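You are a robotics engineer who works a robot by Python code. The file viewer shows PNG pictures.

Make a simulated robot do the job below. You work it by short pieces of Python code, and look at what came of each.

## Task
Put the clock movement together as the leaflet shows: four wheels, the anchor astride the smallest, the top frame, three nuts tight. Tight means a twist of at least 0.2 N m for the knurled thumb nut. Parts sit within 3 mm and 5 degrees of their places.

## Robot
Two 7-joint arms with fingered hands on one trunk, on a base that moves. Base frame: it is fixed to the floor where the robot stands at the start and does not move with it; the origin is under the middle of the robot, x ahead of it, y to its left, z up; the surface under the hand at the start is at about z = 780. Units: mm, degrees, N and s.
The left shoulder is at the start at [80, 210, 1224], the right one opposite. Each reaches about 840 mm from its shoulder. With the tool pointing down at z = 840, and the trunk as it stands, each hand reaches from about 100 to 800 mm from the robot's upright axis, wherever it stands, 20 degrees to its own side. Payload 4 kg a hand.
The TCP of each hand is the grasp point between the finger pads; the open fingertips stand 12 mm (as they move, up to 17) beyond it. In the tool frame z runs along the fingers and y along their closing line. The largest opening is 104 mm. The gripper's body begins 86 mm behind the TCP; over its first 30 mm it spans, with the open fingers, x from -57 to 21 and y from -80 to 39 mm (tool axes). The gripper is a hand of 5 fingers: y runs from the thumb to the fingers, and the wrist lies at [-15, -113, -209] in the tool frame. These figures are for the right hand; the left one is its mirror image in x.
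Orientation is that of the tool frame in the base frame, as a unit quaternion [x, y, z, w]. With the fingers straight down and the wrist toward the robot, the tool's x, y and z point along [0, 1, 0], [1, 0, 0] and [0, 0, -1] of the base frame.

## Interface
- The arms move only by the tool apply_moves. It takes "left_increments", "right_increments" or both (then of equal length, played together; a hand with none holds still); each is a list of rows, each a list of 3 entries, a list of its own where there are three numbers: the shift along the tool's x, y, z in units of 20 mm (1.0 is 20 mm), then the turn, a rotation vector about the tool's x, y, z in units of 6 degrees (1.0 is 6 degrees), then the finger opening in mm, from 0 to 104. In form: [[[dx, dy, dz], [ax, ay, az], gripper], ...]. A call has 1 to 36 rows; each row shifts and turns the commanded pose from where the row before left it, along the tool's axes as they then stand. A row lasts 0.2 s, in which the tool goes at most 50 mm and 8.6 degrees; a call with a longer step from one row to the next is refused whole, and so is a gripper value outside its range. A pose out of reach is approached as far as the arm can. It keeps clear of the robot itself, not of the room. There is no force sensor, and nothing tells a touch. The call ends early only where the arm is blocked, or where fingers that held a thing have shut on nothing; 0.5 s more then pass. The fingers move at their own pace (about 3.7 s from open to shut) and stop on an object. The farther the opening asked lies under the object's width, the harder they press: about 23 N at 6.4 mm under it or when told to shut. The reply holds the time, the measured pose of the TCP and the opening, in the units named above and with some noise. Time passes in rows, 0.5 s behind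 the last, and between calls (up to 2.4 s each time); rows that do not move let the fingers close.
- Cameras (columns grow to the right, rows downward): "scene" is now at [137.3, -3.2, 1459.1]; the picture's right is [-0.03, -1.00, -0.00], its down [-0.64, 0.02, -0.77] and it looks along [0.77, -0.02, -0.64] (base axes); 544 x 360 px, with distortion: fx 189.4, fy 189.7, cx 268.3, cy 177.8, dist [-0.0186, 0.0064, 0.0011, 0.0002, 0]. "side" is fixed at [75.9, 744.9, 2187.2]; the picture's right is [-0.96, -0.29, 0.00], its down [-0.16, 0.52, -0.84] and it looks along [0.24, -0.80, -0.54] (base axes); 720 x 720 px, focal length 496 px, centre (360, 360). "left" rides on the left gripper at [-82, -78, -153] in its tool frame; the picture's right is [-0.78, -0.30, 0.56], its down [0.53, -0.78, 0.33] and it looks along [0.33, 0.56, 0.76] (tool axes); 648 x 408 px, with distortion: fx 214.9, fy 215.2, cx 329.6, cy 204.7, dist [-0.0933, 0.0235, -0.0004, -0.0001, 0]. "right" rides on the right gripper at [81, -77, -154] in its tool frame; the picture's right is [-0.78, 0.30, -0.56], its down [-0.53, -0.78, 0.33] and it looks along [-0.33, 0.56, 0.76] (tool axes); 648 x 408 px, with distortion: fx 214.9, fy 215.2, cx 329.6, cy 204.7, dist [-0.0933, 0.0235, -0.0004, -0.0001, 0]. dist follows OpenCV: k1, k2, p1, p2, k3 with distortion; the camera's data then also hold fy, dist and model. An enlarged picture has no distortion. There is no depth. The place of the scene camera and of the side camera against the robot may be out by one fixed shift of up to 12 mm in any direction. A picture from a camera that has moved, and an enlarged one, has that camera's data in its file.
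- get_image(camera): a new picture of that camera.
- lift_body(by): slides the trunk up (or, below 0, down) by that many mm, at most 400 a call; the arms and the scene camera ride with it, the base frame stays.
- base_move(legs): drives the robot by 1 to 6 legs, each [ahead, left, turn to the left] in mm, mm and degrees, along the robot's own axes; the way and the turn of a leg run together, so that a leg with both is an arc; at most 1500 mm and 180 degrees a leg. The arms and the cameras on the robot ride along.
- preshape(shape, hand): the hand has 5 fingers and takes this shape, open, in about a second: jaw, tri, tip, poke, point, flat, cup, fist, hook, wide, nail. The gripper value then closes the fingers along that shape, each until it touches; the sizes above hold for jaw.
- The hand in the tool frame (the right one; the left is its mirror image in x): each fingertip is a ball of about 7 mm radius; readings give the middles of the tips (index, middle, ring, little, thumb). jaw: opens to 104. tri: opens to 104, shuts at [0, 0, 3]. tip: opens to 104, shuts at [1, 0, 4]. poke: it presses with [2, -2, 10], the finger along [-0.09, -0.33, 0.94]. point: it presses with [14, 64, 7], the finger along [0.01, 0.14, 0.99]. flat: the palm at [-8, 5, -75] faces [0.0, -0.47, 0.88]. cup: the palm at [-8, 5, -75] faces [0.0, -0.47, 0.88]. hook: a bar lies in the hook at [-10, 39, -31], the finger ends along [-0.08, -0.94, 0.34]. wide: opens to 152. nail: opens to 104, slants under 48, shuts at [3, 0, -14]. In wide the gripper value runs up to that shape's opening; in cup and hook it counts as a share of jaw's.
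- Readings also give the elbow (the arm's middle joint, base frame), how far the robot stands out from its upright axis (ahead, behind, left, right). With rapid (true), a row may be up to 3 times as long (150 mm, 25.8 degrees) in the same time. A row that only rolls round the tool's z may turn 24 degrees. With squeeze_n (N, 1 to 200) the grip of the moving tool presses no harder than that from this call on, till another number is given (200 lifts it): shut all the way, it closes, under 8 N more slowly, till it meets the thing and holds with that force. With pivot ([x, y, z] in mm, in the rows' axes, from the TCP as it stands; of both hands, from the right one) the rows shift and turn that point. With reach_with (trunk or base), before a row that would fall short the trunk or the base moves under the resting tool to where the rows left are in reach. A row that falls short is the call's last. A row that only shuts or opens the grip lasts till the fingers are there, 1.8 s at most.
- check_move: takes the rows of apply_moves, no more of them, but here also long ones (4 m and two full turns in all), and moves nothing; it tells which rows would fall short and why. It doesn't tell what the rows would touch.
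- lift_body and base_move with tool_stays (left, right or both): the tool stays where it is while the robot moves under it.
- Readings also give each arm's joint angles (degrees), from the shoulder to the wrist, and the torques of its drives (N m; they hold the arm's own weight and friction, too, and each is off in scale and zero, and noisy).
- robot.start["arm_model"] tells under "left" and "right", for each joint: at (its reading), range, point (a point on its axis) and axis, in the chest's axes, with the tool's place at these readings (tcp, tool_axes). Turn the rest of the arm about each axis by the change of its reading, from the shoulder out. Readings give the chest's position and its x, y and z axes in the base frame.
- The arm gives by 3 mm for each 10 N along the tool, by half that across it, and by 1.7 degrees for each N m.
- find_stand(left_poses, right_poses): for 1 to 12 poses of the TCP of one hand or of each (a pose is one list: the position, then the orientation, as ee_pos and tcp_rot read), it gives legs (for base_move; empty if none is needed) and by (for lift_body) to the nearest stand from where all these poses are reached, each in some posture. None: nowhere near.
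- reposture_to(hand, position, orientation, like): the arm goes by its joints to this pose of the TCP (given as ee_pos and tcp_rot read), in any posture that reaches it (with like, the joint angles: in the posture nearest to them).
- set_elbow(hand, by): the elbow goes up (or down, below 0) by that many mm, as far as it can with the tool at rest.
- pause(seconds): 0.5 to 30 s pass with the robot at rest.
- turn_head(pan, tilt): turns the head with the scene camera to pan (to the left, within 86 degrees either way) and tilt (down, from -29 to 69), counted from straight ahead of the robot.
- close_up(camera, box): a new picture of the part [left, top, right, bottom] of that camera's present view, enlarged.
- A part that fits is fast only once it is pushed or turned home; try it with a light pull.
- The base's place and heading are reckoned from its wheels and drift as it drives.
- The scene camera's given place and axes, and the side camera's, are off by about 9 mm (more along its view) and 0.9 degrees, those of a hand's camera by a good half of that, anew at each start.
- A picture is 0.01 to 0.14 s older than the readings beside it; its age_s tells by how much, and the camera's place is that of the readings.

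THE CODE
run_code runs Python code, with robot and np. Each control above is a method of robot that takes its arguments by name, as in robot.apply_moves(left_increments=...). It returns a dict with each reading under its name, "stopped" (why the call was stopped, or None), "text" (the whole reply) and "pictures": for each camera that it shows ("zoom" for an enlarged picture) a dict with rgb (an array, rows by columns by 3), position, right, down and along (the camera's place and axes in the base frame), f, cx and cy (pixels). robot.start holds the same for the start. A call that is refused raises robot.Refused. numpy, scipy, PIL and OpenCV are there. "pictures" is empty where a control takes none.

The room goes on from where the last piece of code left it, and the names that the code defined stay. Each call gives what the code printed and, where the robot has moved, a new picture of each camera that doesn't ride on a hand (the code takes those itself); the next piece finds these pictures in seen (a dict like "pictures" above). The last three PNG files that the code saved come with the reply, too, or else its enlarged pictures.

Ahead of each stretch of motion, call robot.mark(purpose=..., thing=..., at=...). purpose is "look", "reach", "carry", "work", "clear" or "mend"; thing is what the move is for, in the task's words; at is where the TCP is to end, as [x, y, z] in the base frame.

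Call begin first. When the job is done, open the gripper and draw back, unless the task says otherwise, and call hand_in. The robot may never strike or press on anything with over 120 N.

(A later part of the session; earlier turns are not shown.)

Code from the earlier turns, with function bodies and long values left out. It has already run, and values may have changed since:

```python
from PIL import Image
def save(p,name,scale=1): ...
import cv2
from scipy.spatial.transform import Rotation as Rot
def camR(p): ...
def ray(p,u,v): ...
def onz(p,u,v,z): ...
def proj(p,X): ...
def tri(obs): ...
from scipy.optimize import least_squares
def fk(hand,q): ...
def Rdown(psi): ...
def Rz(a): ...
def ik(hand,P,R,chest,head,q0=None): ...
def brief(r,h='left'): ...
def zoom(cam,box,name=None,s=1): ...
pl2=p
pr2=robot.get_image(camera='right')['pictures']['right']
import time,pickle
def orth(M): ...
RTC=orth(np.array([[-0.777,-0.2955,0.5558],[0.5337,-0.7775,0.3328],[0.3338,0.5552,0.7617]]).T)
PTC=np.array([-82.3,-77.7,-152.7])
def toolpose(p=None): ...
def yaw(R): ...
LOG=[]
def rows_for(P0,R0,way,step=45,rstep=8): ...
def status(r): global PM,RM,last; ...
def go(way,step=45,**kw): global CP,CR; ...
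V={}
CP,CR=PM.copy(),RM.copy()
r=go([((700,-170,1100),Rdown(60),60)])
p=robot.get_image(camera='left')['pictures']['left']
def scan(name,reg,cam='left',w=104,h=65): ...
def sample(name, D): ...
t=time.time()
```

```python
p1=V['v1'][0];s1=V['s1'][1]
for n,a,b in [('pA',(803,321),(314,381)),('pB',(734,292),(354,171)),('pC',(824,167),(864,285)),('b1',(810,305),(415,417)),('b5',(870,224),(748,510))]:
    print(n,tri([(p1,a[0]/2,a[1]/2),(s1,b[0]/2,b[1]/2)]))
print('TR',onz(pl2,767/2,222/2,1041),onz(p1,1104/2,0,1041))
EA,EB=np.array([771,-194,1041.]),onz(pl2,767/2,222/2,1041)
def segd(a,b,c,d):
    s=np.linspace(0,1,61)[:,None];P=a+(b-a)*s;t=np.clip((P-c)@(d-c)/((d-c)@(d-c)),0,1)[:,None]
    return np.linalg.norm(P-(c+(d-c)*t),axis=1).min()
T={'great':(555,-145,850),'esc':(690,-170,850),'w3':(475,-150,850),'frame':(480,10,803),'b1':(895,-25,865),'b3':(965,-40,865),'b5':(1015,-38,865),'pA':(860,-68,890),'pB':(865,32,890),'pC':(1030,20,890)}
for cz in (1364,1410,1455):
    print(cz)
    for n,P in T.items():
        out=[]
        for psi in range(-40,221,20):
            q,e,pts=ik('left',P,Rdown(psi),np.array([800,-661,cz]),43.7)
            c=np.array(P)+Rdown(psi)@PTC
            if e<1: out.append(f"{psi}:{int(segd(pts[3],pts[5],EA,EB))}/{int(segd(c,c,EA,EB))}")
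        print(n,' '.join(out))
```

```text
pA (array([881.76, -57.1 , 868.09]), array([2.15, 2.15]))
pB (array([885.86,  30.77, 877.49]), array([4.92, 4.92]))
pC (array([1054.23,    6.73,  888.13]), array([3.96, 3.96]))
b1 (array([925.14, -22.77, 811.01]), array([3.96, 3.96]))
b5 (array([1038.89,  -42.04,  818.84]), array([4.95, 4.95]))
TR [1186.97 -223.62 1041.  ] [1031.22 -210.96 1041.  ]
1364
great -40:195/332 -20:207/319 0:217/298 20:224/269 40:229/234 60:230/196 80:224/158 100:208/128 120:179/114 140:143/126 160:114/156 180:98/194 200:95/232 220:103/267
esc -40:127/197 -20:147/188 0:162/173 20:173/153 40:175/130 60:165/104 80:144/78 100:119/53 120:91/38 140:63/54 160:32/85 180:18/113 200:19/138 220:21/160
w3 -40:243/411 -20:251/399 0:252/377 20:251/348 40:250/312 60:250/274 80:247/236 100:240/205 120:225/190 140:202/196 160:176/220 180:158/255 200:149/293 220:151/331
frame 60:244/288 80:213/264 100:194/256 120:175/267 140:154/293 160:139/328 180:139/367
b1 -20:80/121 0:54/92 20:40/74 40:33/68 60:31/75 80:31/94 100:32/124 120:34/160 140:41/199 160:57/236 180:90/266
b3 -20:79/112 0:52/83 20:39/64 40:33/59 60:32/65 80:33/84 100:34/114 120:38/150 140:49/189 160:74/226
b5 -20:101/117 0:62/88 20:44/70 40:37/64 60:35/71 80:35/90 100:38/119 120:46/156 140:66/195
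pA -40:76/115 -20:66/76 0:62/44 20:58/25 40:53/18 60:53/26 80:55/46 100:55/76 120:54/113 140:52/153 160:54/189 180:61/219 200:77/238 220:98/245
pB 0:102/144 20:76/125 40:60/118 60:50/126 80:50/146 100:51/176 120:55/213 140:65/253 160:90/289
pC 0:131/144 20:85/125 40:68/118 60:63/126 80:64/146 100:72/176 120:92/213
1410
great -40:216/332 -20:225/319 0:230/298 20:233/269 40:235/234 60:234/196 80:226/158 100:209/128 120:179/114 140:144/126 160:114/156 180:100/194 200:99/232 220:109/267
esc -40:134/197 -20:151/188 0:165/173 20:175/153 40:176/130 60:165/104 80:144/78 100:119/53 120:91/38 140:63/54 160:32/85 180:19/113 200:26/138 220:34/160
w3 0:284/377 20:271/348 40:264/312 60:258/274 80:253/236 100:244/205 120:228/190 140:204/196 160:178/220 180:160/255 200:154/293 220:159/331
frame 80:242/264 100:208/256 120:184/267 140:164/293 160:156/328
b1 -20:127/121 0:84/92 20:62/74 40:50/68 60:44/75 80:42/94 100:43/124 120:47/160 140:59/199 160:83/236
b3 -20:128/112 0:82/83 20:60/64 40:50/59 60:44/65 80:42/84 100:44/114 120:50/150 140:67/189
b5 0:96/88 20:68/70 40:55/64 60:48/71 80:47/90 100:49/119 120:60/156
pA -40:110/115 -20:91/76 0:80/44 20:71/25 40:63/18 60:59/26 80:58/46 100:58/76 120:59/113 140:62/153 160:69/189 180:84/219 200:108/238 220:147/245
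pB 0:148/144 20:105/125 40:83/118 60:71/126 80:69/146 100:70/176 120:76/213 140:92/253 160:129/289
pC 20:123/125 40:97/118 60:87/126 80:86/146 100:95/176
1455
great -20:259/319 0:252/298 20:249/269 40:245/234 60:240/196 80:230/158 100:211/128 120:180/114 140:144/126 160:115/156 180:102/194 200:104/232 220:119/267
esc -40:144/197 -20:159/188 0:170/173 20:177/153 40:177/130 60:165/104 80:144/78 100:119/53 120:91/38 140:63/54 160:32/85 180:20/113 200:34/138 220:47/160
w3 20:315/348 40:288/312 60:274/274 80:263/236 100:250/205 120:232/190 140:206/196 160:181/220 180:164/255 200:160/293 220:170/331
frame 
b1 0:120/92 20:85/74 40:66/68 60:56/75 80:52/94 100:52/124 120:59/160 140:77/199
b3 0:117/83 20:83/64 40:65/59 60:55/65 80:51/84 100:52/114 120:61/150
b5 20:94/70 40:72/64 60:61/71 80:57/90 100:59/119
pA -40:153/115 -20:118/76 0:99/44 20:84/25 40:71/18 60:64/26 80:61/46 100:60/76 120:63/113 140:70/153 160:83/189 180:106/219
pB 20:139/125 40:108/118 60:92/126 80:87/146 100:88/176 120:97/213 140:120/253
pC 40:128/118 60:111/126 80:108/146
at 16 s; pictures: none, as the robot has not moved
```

```python
robot.mark(purpose='reach',thing='great wheel',at=[565,-145,950])
r=robot.lift_body(by=46,tool_stays='left');status(r);CP,CR=PM.copy(),RM.copy()
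r=go([((565,-145,950),Rdown(5),48)])
p=robot.get_image(camera='left')['pictures']['left'];save(p,'a.png',2);V['v2']=[p]
```

```text
t 17.0 stop None | cam-tcp [ 698.17 -170.76 1098.76] yaw 59.81 z-tilt [0.01 0.04] | read [699.1, -169.3, 1098.4] open 59.4 
   q [42.6, 1.2, 27.2, 126.4, 29.4, -101.8, -41.0] tq [-0.03, 3.67, -0.66, 4.03, 0.59, 0.53, 0.03] elbow [717.4, -467.4, 1112.1] chest [800.0, -661.7, 1410.8]
t 19.6 stop None | cam-tcp [ 565.58 -146.13  950.95] yaw 5.23 z-tilt [ 0.08 -0.29] | read [565.3, -145.4, 951.8] open 48.0 
   q [71.4, 26.5, 22.8, 67.0, 20.1, -114.7, -123.6] tq [0.04, 8.46, -0.96, 4.18, 0.71, -0.4, -0.02] elbow [666.7, -343.6, 1134.3] chest [797.8, -660.0, 1410.4]
   cmd [ 565. -145.  950.] err [ 0.58 -1.13  0.95]
at 20 s; pictures: scene, side, a.png
```

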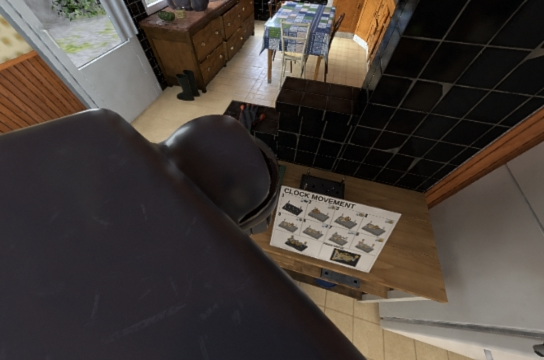

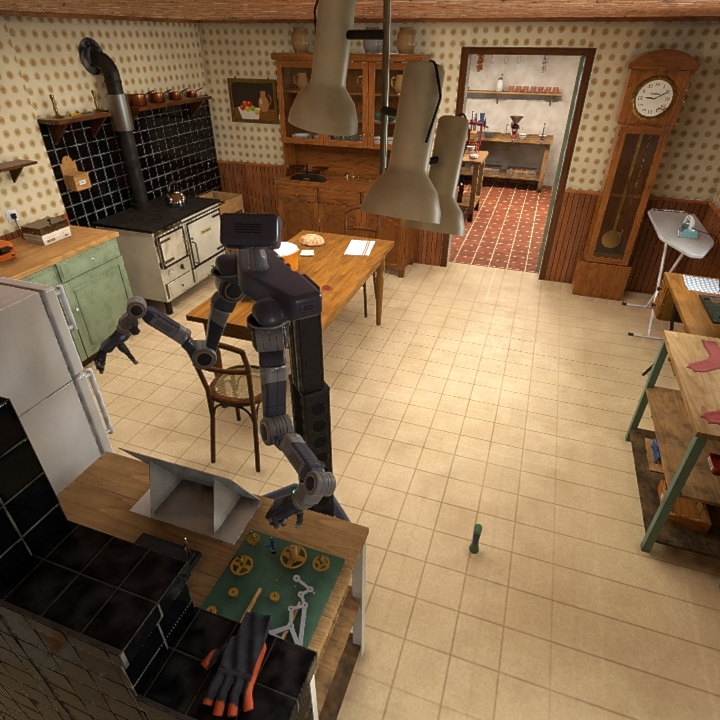

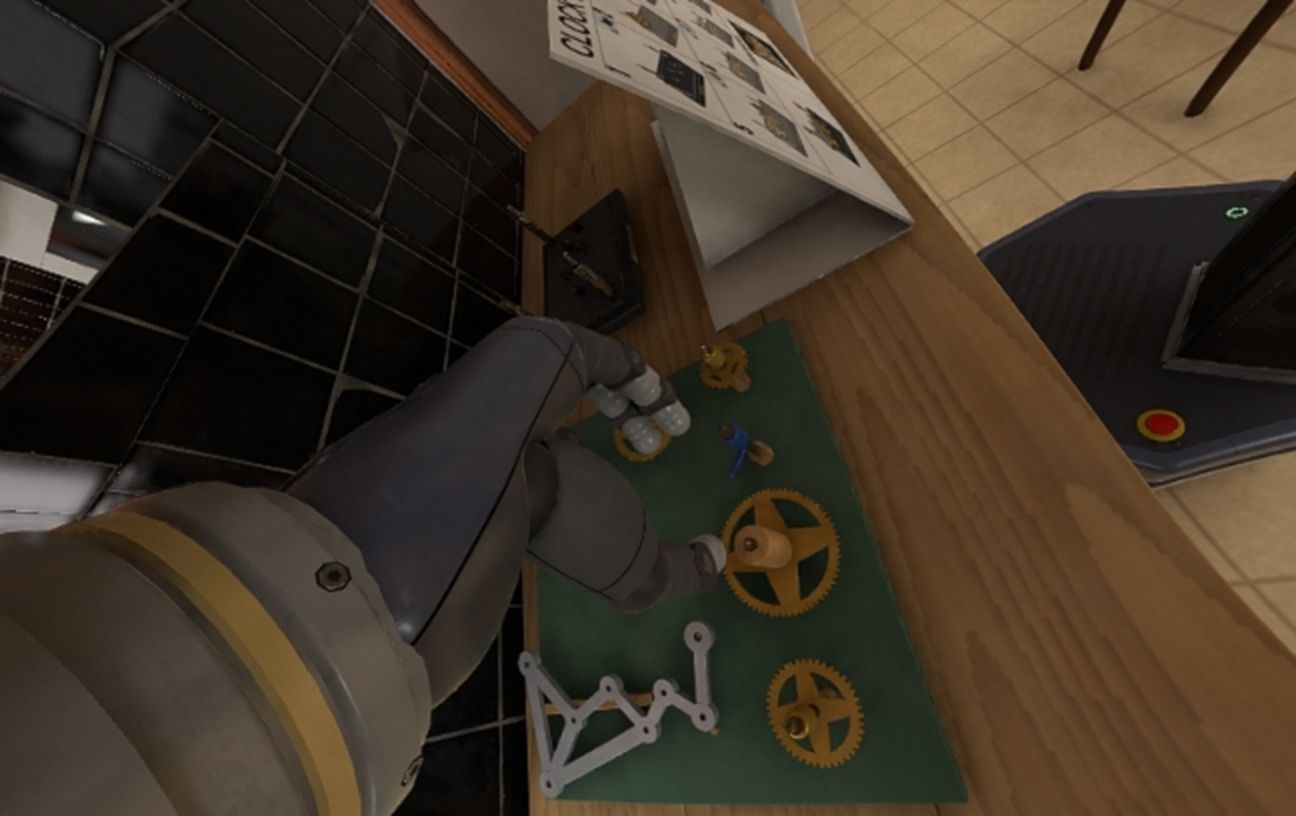

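```python
scan('v2',[250,0,490,408])
CAL=np.zeros(6)  # rotvec (rad) and shift (mm), in camera axes
DV={}            # per-view corrections (rotvec in base axes, shift)
def cam(name,cal=None):
    cal=CAL if cal is None else cal
    p=V[name][0];R=orth(camR(p));o=np.array(p['position'])+R@cal[3:6];R=R@Rot.from_rotvec(cal[:3]).as_matrix()
    if name in DV: R=Rot.from_rotvec(DV[name][:3]).as_matrix()@R;o=o+DV[name][3:]
    return o,R
def planeview(name,X,ex,ey,w,h,res):
    o,R=cam(name);u=(np.arange(int(round(w/res)))+.5)*res-w/2;v=(np.arange(int(round(h/res)))+.5)*res-h/2
    W=np.array(X,float)+u[None,:,None]*np.array(ex)+v[:,None,None]*np.array(ey)
    return sample(name,(W-o)@R)
def ortho(name,X,w,h,res): return planeview(name,X,(1,0,0),(0,-1,0),w,h,res)
def dirc(name,W):
    o,R=cam(name);d=(np.array(W)-o)@R;return d/np.linalg.norm(d,axis=-1,keepdims=True)
TL=EA;TR=EB;BL=np.array([762.7,-343.6,787.1]);lex=(TR-TL)/np.linalg.norm(TR-TL);ley=BL-TL;ley-=lex*(ley@lex);ley/=np.linalg.norm(ley);LC=(TR+BL)/2
ims=[planeview(n,LC,lex,ley,440,320,0.5) for n in ('v0','v1','v2')]
Image.fromarray(np.vstack([np.hstack(ims[:2]),np.hstack([ims[2],ims[0]//2+ims[1]//2])])).save('a.png')
ims=[ortho(n,(750,-120,780),800,560,0.8) for n in ('v1','v2')]
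Image.fromarray(np.vstack(ims)).save('b.png')
```

```text
at 20 s; pictures: a.png, b.png
```

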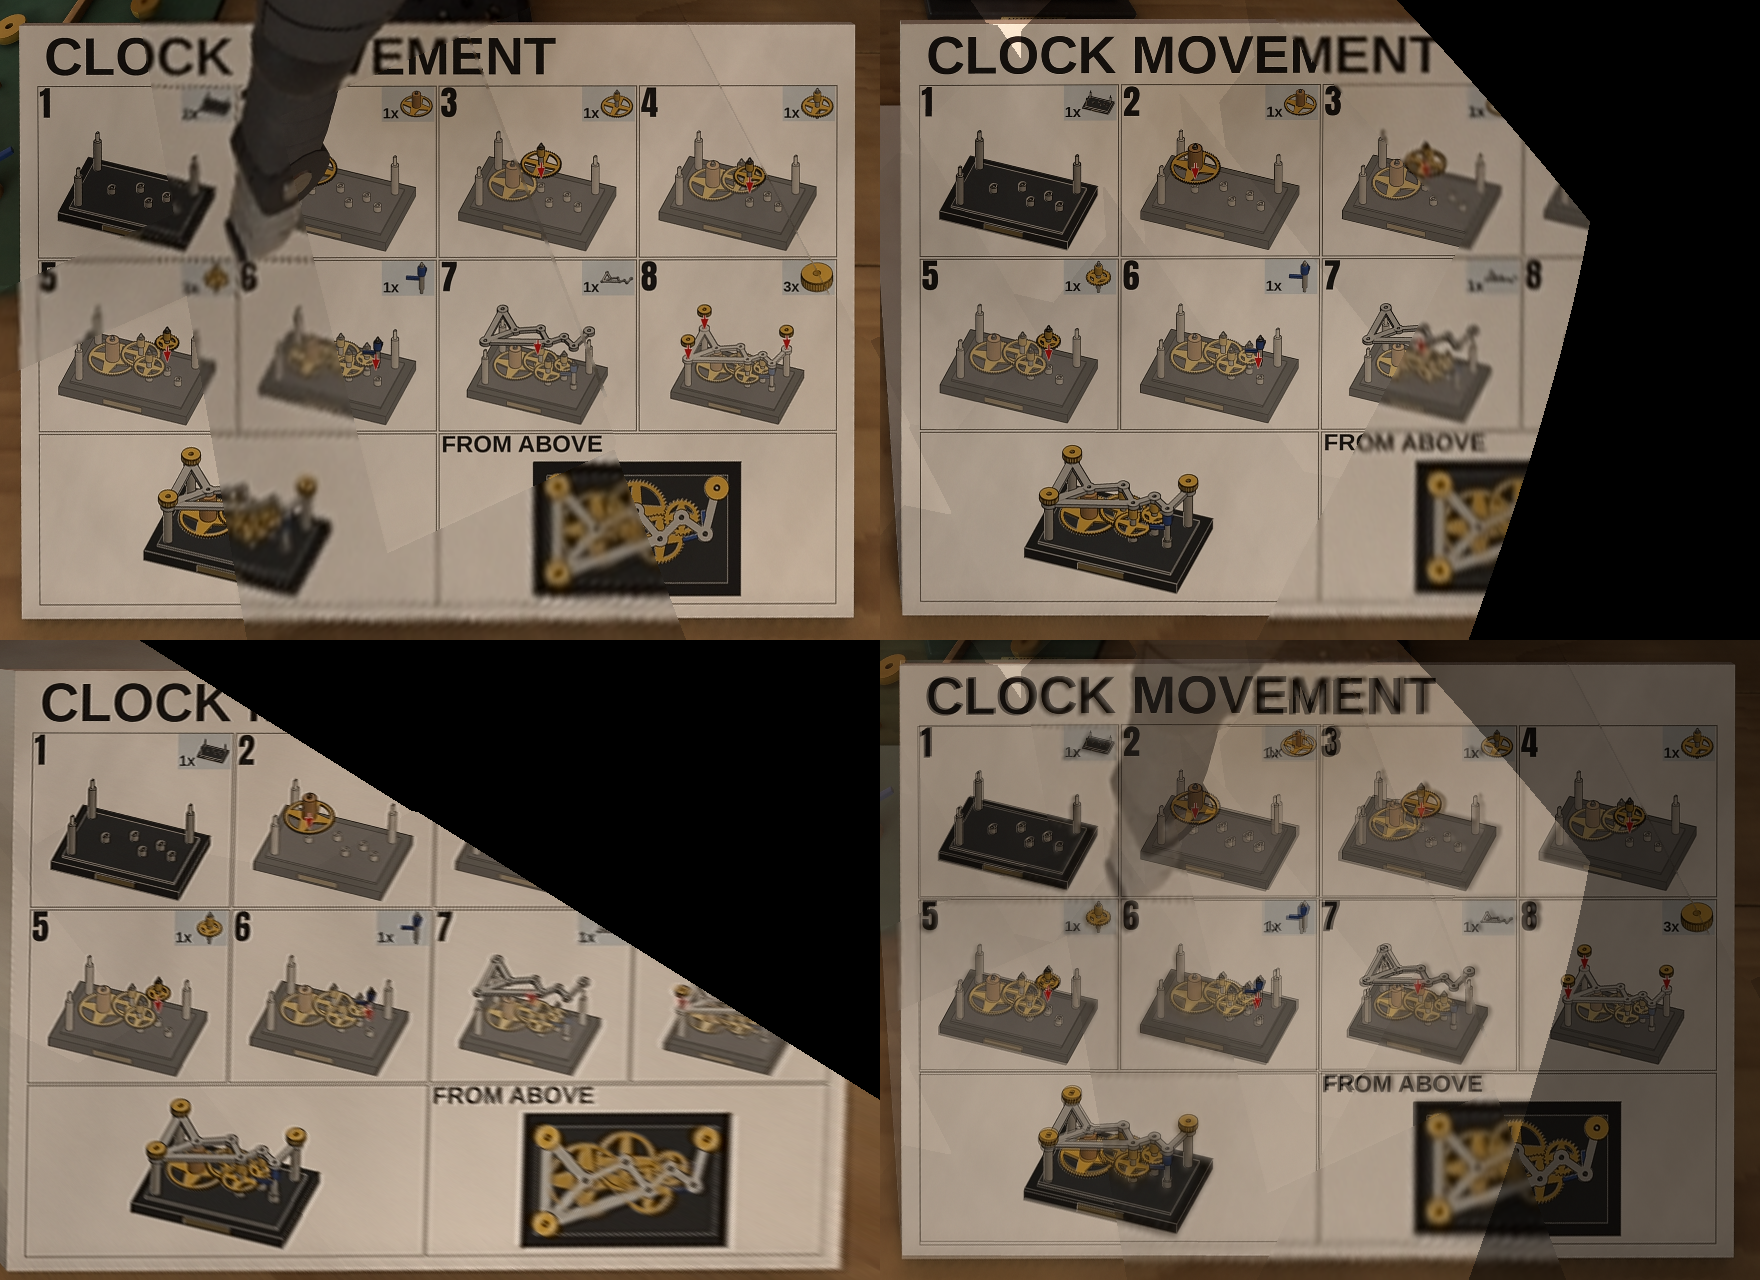

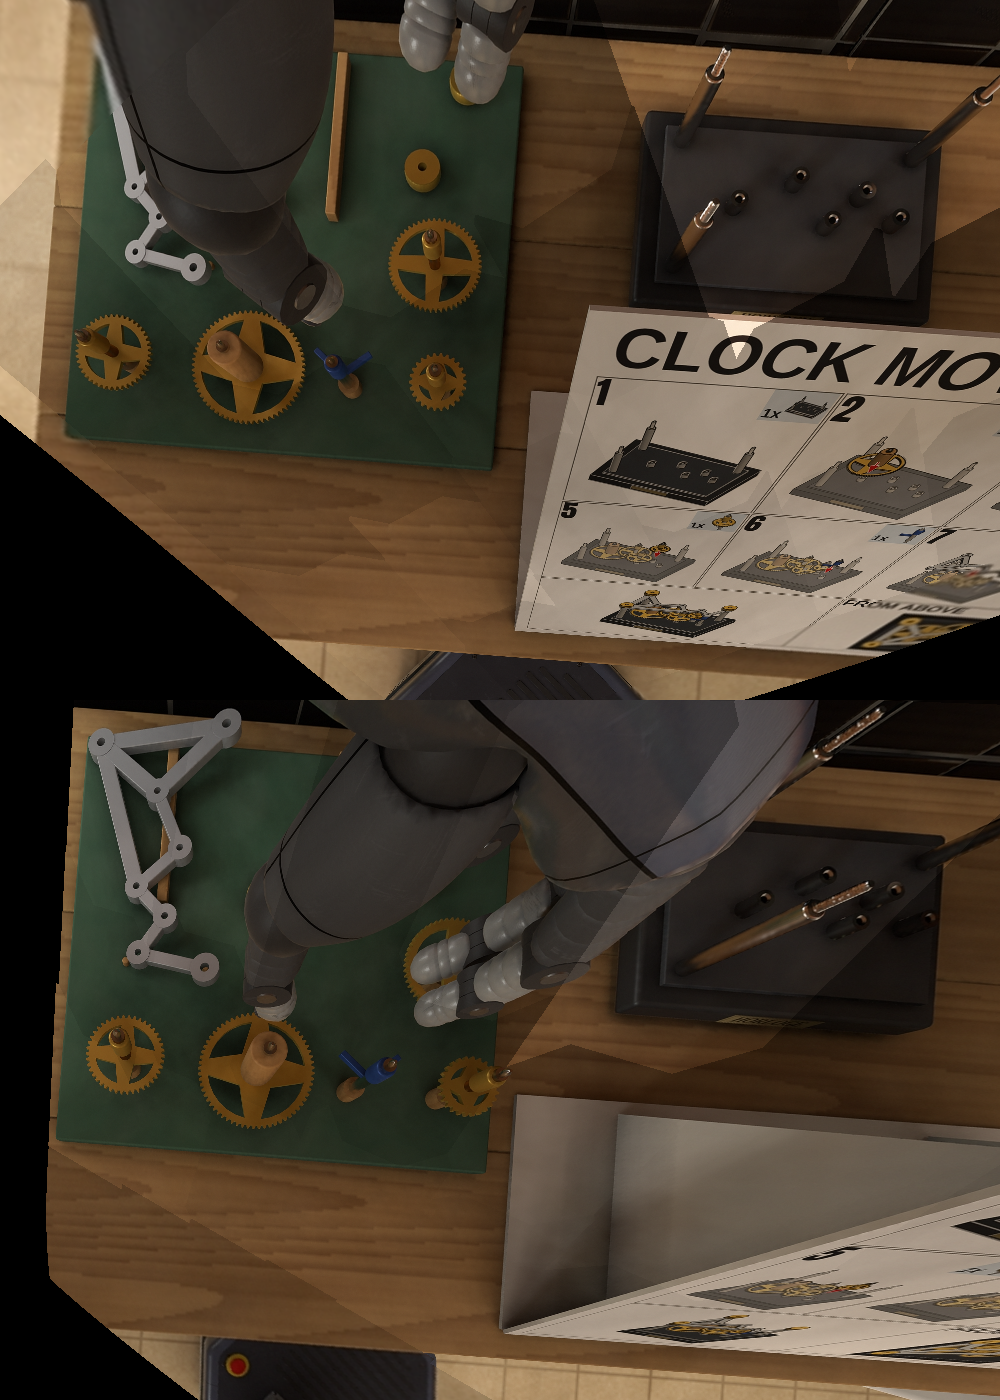

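```python
OBS={}  # feature -> {view: direction in camera axes}
def gray(im):
    g=cv2.cvtColor(im,cv2.COLOR_RGB2GRAY).astype(np.float32);g=np.log(g+10);return cv2.GaussianBlur(g,(0,0),1.2)-cv2.GaussianBlur(g,(0,0),6)
def ncc(A,B,x,y,hw,sr):
    if min(x,y)<hw+sr or y+hw+sr>=B.shape[0] or x+hw+sr>=B.shape[1]: return None
    m=cv2.matchTemplate(B[y-hw-sr:y+hw+sr+1,x-hw-sr:x+hw+sr+1],A[y-hw:y+hw+1,x-hw:x+hw+1],cv2.TM_CCOEFF_NORMED)
    j,i=np.unravel_index(m.argmax(),m.shape)
    if not(0<i<2*sr and 0<j<2*sr): return None
    g=np.array([(m[j,i+1]-m[j,i-1])/2,(m[j+1,i]-m[j-1,i])/2]);hxy=(m[j+1,i+1]+m[j-1,i-1]-m[j+1,i-1]-m[j-1,i+1])/4
    H=np.array([[m[j,i+1]+m[j,i-1]-2*m[j,i],hxy],[hxy,m[j+1,i]+m[j-1,i]-2*m[j,i]]]);d=-np.linalg.lstsq(H,g,rcond=None)[0]
    if np.abs(d).max()>1: return None
    return x+i-sr+d[0],y+j-sr+d[1],m[j,i]
def planematch(tag,ref,others,X,ex,ey,w,h,res,hw=18,sr=16,thr=0.8,n=120):
    A=gray(planeview(ref,X,ex,ey,w,h,res));Bs={o:gray(planeview(o,X,ex,ey,w,h,res)) for o in others}
    W=lambda x,y:np.array(X)+((x+.5)*res-w/2)*np.array(ex)+((y+.5)*res-h/2)*np.array(ey)
    cnt={o:0 for o in others}
    for k,(x,y) in enumerate(cv2.goodFeaturesToTrack(A,n,0.02,28,blockSize=11)[:,0].astype(int)):
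        d={}
        for o,B in Bs.items():
            m=ncc(A,B,x,y,hw,sr)
            if m and m[2]>thr: d[o]=dirc(o,W(m[0],m[1]));cnt[o]+=1
        if d: d[ref]=dirc(ref,W(x,y));OBS[f'{tag}{k}']=d
    print(cnt)
def triang(ob,cal=None,cams=None):
    A=np.zeros((3,3));b=np.zeros(3);L=[]
    for v,d in ob.items():
        o,R=cams[v] if cams else cam(v,cal);d=R@d;L.append((o,np.eye(3)-np.outer(d,d)))
    X=np.linalg.solve(sum(M for o,M in L),sum(M@o for o,M in L))
    w=[1/np.sum((X-o)**2) for o,M in L]
    X=np.linalg.solve(sum(M*k for (o,M),k in zip(L,w)),sum(M@o*k for (o,M),k in zip(L,w)))
    return X,np.concatenate([M@(X-o)/np.linalg.norm(X-o)*1000 for o,M in L])
def BA(sp=0.3,sr=0.03,verbose=True):
    global CAL,DV
    F=[k for k in OBS if len(OBS[k])>1];vs=sorted({v for k in F for v in OBS[k]})
    def setp(x):
        global CAL,DV
        CAL=np.r_[x[:3]/1000,x[3:6]];
        for i,v in enumerate(vs): DV[v]=np.r_[x[6+6*i:9+6*i]/1000,x[9+6*i:12+6*i]]
    fi=np.array([i for i,k in enumerate(F) for v in OBS[k]]);vi=np.array([vs.index(v) for k in F for v in OBS[k]]);D=np.array([d for k in F for d in OBS[k].values()])
    def res(x):
        setp(x);cs=[cam(v) for v in vs];o=np.array([c[0] for c in cs])[vi];d=np.einsum('nij,nj->ni',np.array([c[1] for c in cs])[vi],D)
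        M=np.eye(3)-d[:,:,None]*d[:,None,:];w=np.ones(len(d))
        for it in range(2):
            A=np.zeros((len(F),3,3));b=np.zeros((len(F),3));np.add.at(A,fi,M*w[:,None,None]);np.add.at(b,fi,np.einsum('nij,nj->ni',M,o)*w[:,None])
            X=np.linalg.solve(A,b[...,None])[...,0];e=X[fi]-o;w=1/(e**2).sum(1)
        return np.einsum('nij,nj->ni',M,e)*np.sqrt(w)[:,None]*1000
    sg=np.r_[[9]*3,[5]*3,np.tile([sr*17.5]*3+[sp]*3,len(vs))]
    def f(x):
        r=res(x).ravel()/0.4;r=np.sign(r)*np.sqrt(2*np.log1p(r*r/2));return np.r_[r,x/sg]
    x0=np.r_[CAL[:3]*1000,CAL[3:],np.concatenate([np.r_[DV[v][:3]*1000,DV[v][3:]] if v in DV else np.zeros(6) for v in vs])]
    s=least_squares(f,x0,x_scale=sg);r=res(s.x);C=np.linalg.inv(s.jac.T@s.jac)
    if verbose:
        print('median res mrad',np.median(np.linalg.norm(r,axis=1)),'n',len(r),'rot deg (tool)',np.degrees(RTC@CAL[:3]),'shift tool',RTC@CAL[3:],'+-',np.sqrt(np.diag(RTC@C[3:6,3:6]@RTC.T)))
        for v in vs: print(' ',v,np.degrees(DV[v][:3]),DV[v][3:])
planematch('L','v1',['v0','v2'],LC,lex,ley,440,320,0.5,thr=0.75)
BA(0.05,0.005)
def click_native(f,v,u,w):
    p=V[v][0];o,d=ray(p,u/2,w/2);OBS.setdefault(f,{})[v]=orth(camR(p)).T@d
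def click_o(f,v,u,w):
    p=V[v][0];W=np.array([350+u*.8,160-w*.8,780]);d=W-p['position'];OBS.setdefault(f,{})[v]=orth(camR(p)).T@d/np.linalg.norm(d)
PT={}
for f,a,b in [('great',(219,347),(270,1047)),('w3',(80,334),(119,1034)),('anch',(331,358),(391,1065)),('esc',(434,368),(508,1072)),('f5',(135,251),(137,952)),('fC',(193,267),(205,966)),('pA',(714,203),(871,885)),('pB',(727,49),(882,706)),('b1',(740,197),(766,897)),('b2',(801,175),(828,873)),('b3',(833,218),(862,921)),('b4',(867,189),(896,889)),('b5',(902,216),(931,918)),('mat1',(491,468),(485,1171))]:
    click_o(f,'v1',*a);click_o(f,'v2',b[0],b[1]-700);X,e=triang(OBS[f]);PT[f]=X;print(f,X,np.linalg.norm(e))
def montage(items,size=24,px=240,cols=6,name='a.png',gain=True,circ=None):
    global MON
    MON=dict(items=[(f,v,np.array(PT[f])) for f,v in items],size=size,px=px,cols=cols,cams={v:cam(v) for f,v in items})
    out=np.zeros((px*int(np.ceil(len(items)/cols)),px*cols,3),np.uint8)
    for i,(f,v) in enumerate(items):
        im=ortho(v,PT[f],size,size,size/px)
        if gain: im=(255*np.clip(im/max(np.percentile(im,99),1),0,1)**0.7).astype(np.uint8)
        im=np.ascontiguousarray(im);c=px//2
        for a in (-1,1): cv2.line(im,(c+a*4,c),(c+a*10,c),(0,255,0),1);cv2.line(im,(c,c+a*4),(c,c+a*10),(0,255,0),1)
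        for rr in (circ or []): cv2.circle(im,(c*16-8,c*16-8),int(rr*px/size*16),(0,255,255),1,cv2.LINE_AA,4)
        cv2.putText(im,f+' '+v,(3,14),0,0.5,(255,255,0),1);out[i//cols*px:(i//cols+1)*px,i%cols*px:(i%cols+1)*px]=im
    Image.fromarray(out).save(name)
def mclick(pts):
    px=MON['px']
    for u,w in pts:
        f,v,X=MON['items'][int(w//px)*MON['cols']+int(u//px)];W=X+np.array([u%px-px/2,-(w%px-px/2),0])*MON['size']/px
        o,R=MON['cams'][v];d=(W-o)@R;OBS.setdefault(f,{})[v]=d/np.linalg.norm(d)
montage([(f,v) for f in PT for v in ('v1','v2')],px=200)
```

```text
{'v0': 94, 'v2': 80}
median res mrad 0.1724605947050153 n 274 rot deg (tool) [-0.3   0.34 -0.42] shift tool [ 7.84  2.69 -1.42] +- [0.19 0.18 4.99]
  v0 [-0.  0. -0.] [ 0.02 -0.01 -0.01]
  v1 [-0. -0.  0.] [-0.02  0.   -0.03]
  v2 [ 0. -0.  0.] [-0.    0.    0.04]
great [ 551.39 -135.89  860.56] 0.8432036024366735
w3 [ 460.18 -129.6   863.18] 1.1171369861469218
anch [ 626.13 -144.53  858.71] 5.407292526675463
esc [ 695.42 -149.94  861.74] 0.5905464203105829
f5 [464.38 -46.72 808.26] 2.34427728512605
fC [513.93 -63.57 820.04] 0.9942070003528778
pA [870.22 -55.12 889.17] 1.0967940430062728
pB [878.5   43.19 887.74] 1.25862412643382
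b1 [918.12  -7.6  817.12] 1.2207511968801223
b2 [963.55   9.96 816.67] 0.14853270736074514
b3 [986.2  -24.22 818.33] 2.7547799806719437
b4 [1011.94   -1.16  817.45] 0.8440331485650269
b5 [1037.95  -21.3   817.23] 1.574212374094564
mat1 [ 735.48 -205.52  790.34] 0.6645839406210428
at 20 s; pictures: a.png
```

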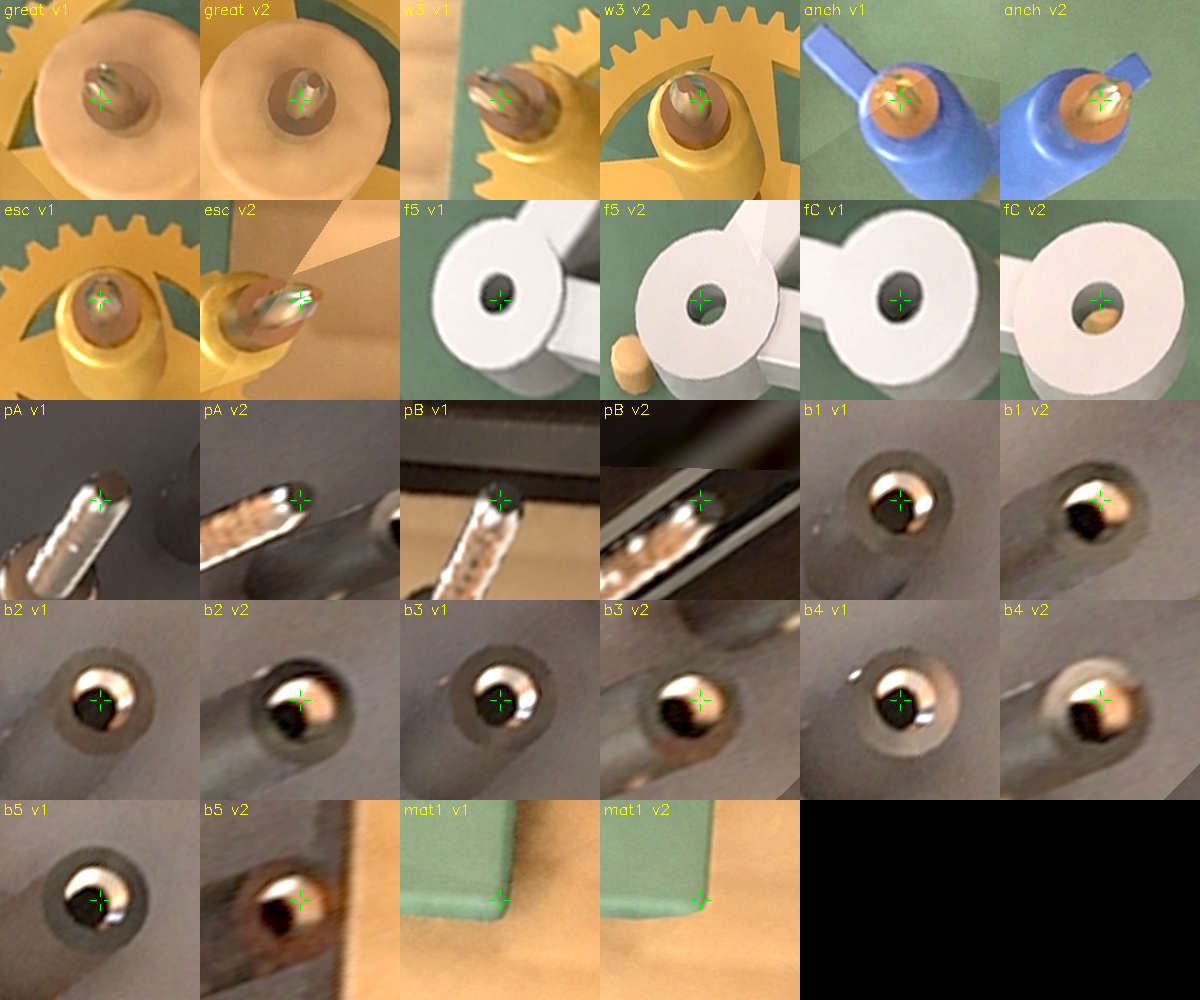

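```python
mclick([(97,72),(313,81),(477,79),(690,85),(893,77),(1124,93),(102,283),(315,293)])
for f in ('great','w3','anch','esc'): OBS[f+'T']=dict(OBS[f])
mclick([(116,96),(302,102),(518,105),(696,105),(906,100),(1093,109),(105,306),(267,315),(497,293),(706,304),(900,297),(1098,308),(114,486),(297,498),(503,497),(706,508),(900,503),(1097,513),(102,699),(302,708),(504,697),(692,706),(906,702),(1099,709),(96,899),(292,909)])
del OBS['mat1']
BA(0.1,0.01)
def upd(keys=None):
    for f in (keys or [k for k in OBS if k[0] not in 'LW']):
        if len(OBS[f])>1: X,e=triang(OBS[f]);PT[f]=X;print(f,X,'res',np.linalg.norm(e.reshape(-1,3),axis=1))
upd()
def elev(v,X,w=100,h=100,res=0.16,marks=True):
    o,R=cam(v);d=np.array(X)-o;d[2]=0;d/=np.linalg.norm(d);ex=np.array([d[1],-d[0],0])
    im=planeview(v,X,ex,(0,0,-1),w,h,res);im=np.ascontiguousarray((255*np.clip(im/max(np.percentile(im,99.5),1),0,1)**0.75).astype(np.uint8))
    if marks:
        c=im.shape[1]//2
        for z in range(int(np.ceil((X[2]-h/2)/5))*5,int(X[2]+h/2),5):
            y=int((X[2]+h/2-z)/res);cv2.line(im,(c-3,y),(c+3,y),(0,255,0),1)
            if z%10==0: cv2.putText(im,str(z),(2,y+4),0,0.45,(0,255,0),1)
    return im
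Image.fromarray(np.hstack([elev(v,np.r_[PT['great'][:2],825],110,110,0.18) for v in ('v1','v2')])).save('a.png')
Image.fromarray(np.hstack([elev(v,np.r_[PT[f][:2],825],60,100,0.16) for f,v in (('esc','v2'),('anch','v2'),('anch','v1'),('w3','v1'))])).save('b.png')
```

```text
median res mrad 0.15561752742639035 n 308 rot deg (tool) [-0.24  0.36 -0.41] shift tool [ 6.89  2.47 -2.7 ] +- [0.28 0.27 4.99]
  v0 [-0.01 -0.01 -0.01] [ 0.16 -0.05 -0.1 ]
  v1 [-0.02  0.    0.01] [-0.12  0.02 -0.24]
  v2 [ 0.02 -0.01 -0.  ] [-0.04  0.03  0.34]
great [ 552.13 -135.47  858.22] res [0.33 0.2 ]
w3 [ 458.3  -128.5   858.12] res [0.98 0.53]
anch [ 626.52 -145.25  857.17] res [1.02 0.69]
esc [ 695.9  -150.5   857.22] res [1.05 0.82]
f5 [464.65 -47.63 809.64] res [0.71 0.44]
fC [513.43 -63.83 819.28] res [0.61 0.38]
pA [872.61 -54.13 888.82] res [0.54 0.56]
pB [878.75  41.4  889.3 ] res [0.42 0.42]
b1 [918.28  -9.4  817.89] res [0.36 0.36]
b2 [963.68   8.38 817.86] res [0.26 0.27]
b3 [987.36 -24.69 818.15] res [0.21 0.22]
b4 [1013.01   -2.44  817.81] res [0.04 0.04]
b5 [1037.44  -22.74  818.09] res [0.37 0.4 ]
greatT [ 552.26 -134.82  863.58] res [1.06 0.63]
w3T [ 458.76 -128.93  865.76] res [0.43 0.23]
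anchT [ 626.72 -145.31  863.96] res [2.36 1.6 ]
escT [ 696.06 -149.99  864.23] res [1.19 0.94]
at 20 s; pictures: a.png, b.png
```

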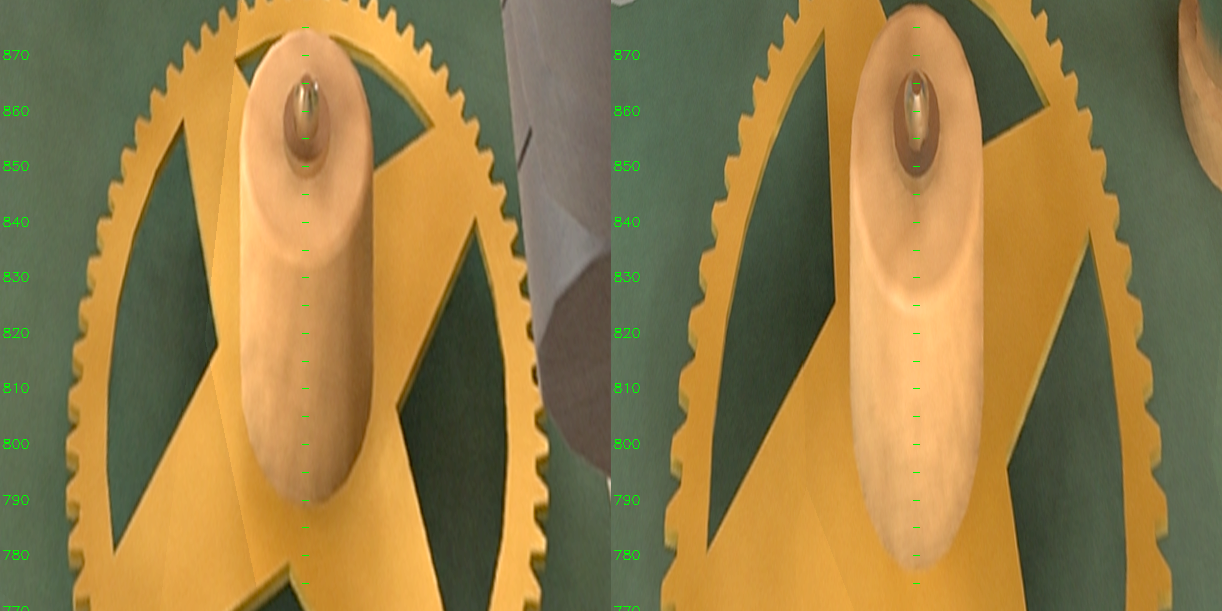

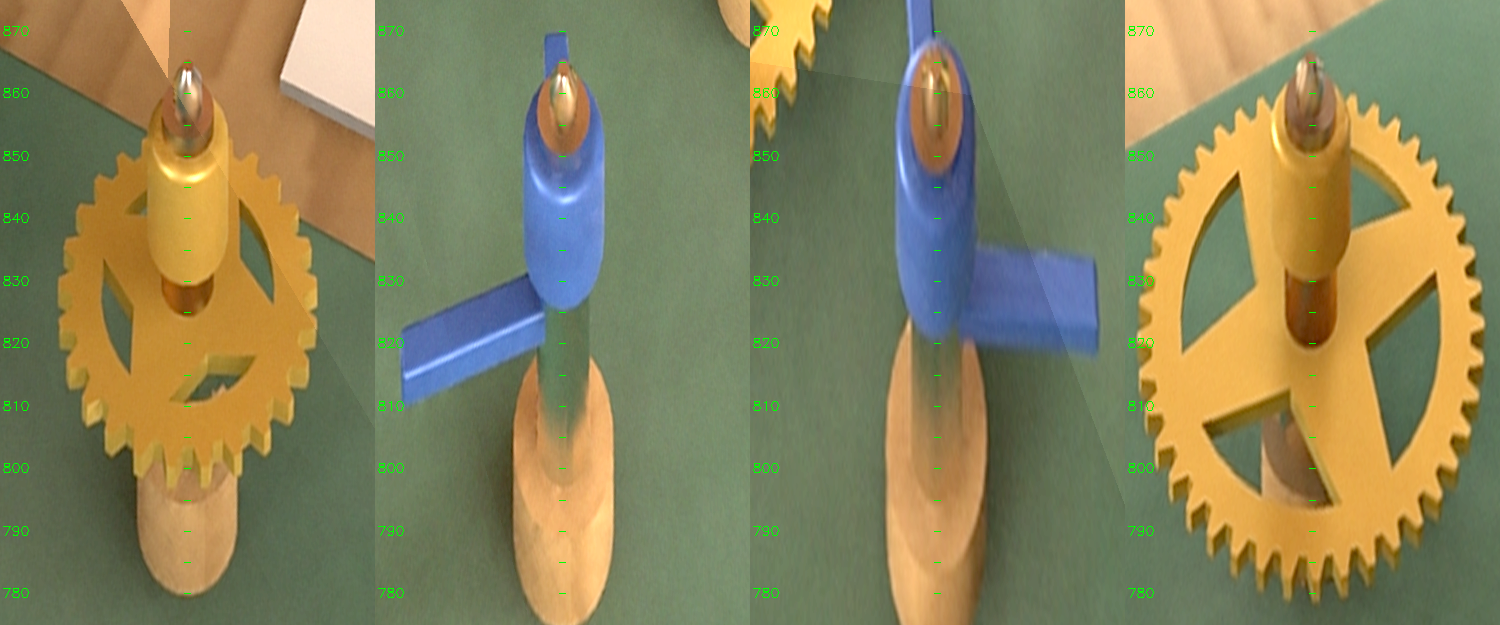

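```python
def persp(v,X,size,px=800):
    o,R=cam(v);d=np.array(X,float)-o;d/=np.linalg.norm(d);ex=np.cross(d,[0,0,1.]);ex/=np.linalg.norm(ex);ey=np.cross(d,ex)
    im=planeview(v,X,ex,ey,size,size,size/px);im=np.ascontiguousarray((255*np.clip(im/max(np.percentile(im,99.7),1),0,1)**0.75).astype(np.uint8))
    L=np.linalg.norm(np.array(X)-o)
    def pj(W):
        e=np.array(W,float)-o;return np.stack([e@ex/(e@d),e@ey/(e@d)],-1)*L*px/size+px/2-.5
    return im,pj
def draw(im,pj,W,col=(0,255,0),closed=False):
    cv2.polylines(im,[np.round(pj(W)*16).astype(np.int32)],closed,col,1,cv2.LINE_AA,4)
def circ3(c,r,n=(0,0,1.)):
    n=np.array(n,float);n/=np.linalg.norm(n);a=np.cross(n,[1,0.1,0]);a/=np.linalg.norm(a);b=np.cross(n,a);t=np.linspace(0,2*np.pi,60)[:,None]
    return np.array(c)+r*(a*np.cos(t)+b*np.sin(t))
def tool(v):
    P,R=toolpose(V[v][0])
    if v in DV:
        Q=Rot.from_rotvec(DV[v][:3]).as_matrix();o=np.array(V[v][0]['position']);P=o+Q@(P-o)+DV[v][3:];R=Q@R
    return P,R
def tips(im,pj,v,ft):
    P,R=tool(v);o,_=cam(v)
    for i in (0,1,4): c=P+R@np.array(ft[i]);draw(im,pj,circ3(c,7,c-o))
print(last['left_fingertips'])
im,pj=persp('v2',tool('v2')[0],100,1000);tips(im,pj,'v2',last['left_fingertips']);Image.fromarray(im).save('a.png')
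for l in LOG: print(l[3].T@(np.array(l[0])-l[2]),np.degrees(Rot.from_matrix(l[3].T@Rot.from_quat(l[1]).as_matrix()).as_rotvec()))
planematch('W','v1',['v2'],(600,-270,780),(1,0,0),(0,-1,0),400,150,0.5,hw=24,sr=10,thr=0.7)
print([triang(OBS[k])[0][2].round(1) for k in OBS if k[0]=='W'])
```

```text
[[-8.4, 31.0, 3.6], [9.5, 30.9, 3.8], [25.3, -7.2, -55.0], [37.4, -7.7, -62.0], [0.1, -31.4, 2.4]]
[2.13 0.84 0.4 ] [ 0.09 -0.21  0.01]
[0.75 1.24 0.37] [-0.04 -0.05 -0.16]
[-0.07  1.73  0.36] [-0.13 -0.2  -0.17]
[ 0.75 -0.21 -0.86] [-0.02  0.05 -0.04]
{'v2': 0}
[]
at 20 s; pictures: a.png
```

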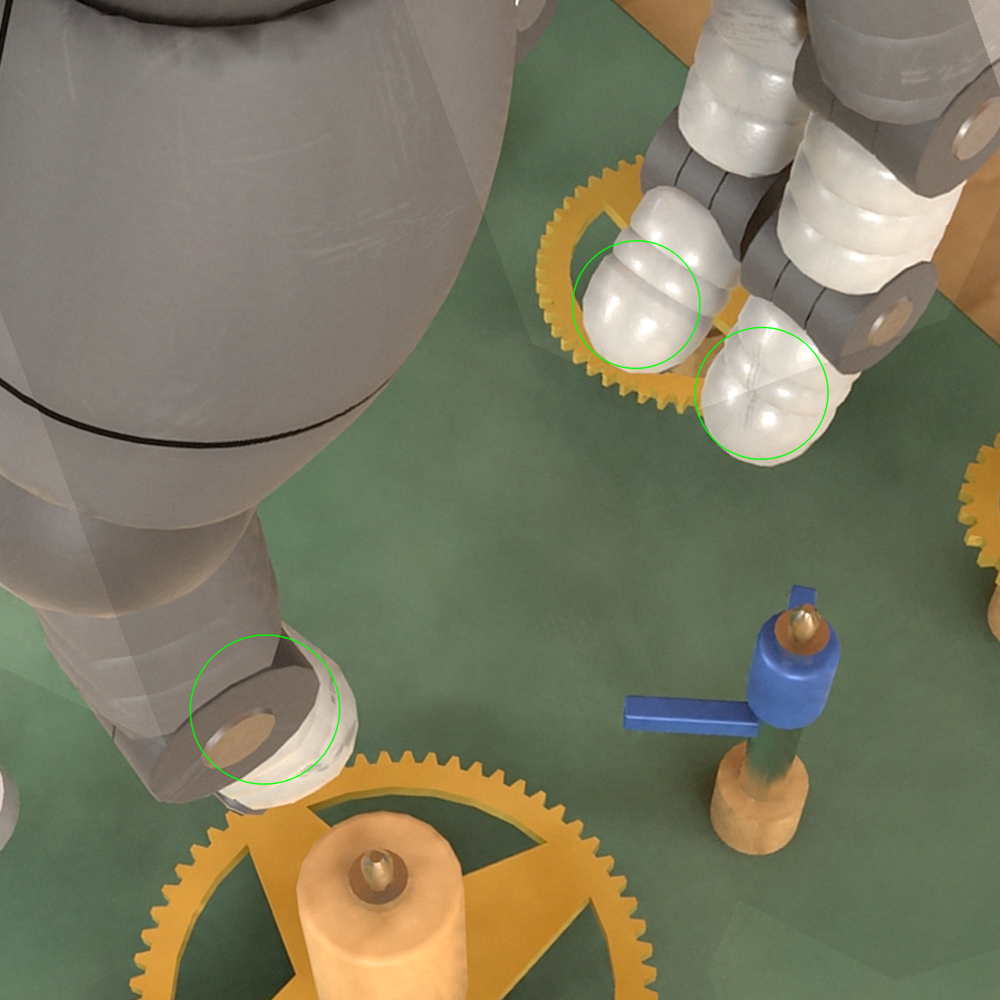

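```python
def snap(name,Xs,half=0.2):
    p=robot.get_image(camera='left')['pictures']['left'];V[name]=[p];o,R=cam(name)
    for X in Xs:
        d=(np.array(X,float)-o)@R;u,w=proj(p,p['position']+camR(p)@d)
        u=np.clip(u,52,648-52);w=np.clip(w,33,408-33)
        V[name].append(zoom('left',[u-52,w-32.5,u+52,w+32.5]))
R5=Rdown(5)
G=np.r_[PT['great'][:2],848]-R5@[0,1,0]
robot.mark(purpose='reach',thing='great wheel',at=G.tolist())
r=go([(G+[0,0,40],R5,48),(G,R5,44,20)],step=32)
snap('v3',[PT['great'],PT['great']-[0,0,50],PT['w3'],PT['anch'],PT['esc'],PT['fC'],PT['f5'],PT['pA']])
im,pj=persp('v3',G,110,1000);tips(im,pj,'v3',last['left_fingertips']);draw(im,pj,circ3(PT['great'],4));Image.fromarray(im).save('a.png')
montage([(f,'v3') for f in ('great','w3','anch','esc','fC','f5','pA','b1')],px=240,cols=4,name='b.png',circ=[4])
```

```text
t 21.1 stop None | cam-tcp [ 550.67 -135.66  848.53] yaw 5.30 z-tilt [ 0.23 -0.03] | read [550.6, -134.4, 848.1] open 43.5 
   q [77.5, 31.6, 21.3, 39.3, 15.9, -95.0, -134.1] tq [-0.63, 9.24, -0.82, 3.97, 0.72, -0.55, 0.01] elbow [642.4, -333.0, 1148.0] chest [797.6, -659.8, 1410.4]
   cmd [ 551.13 -135.56  848.  ] err [-0.46 -0.1   0.53]
at 21 s; pictures: scene, side, a.png, b.png
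```

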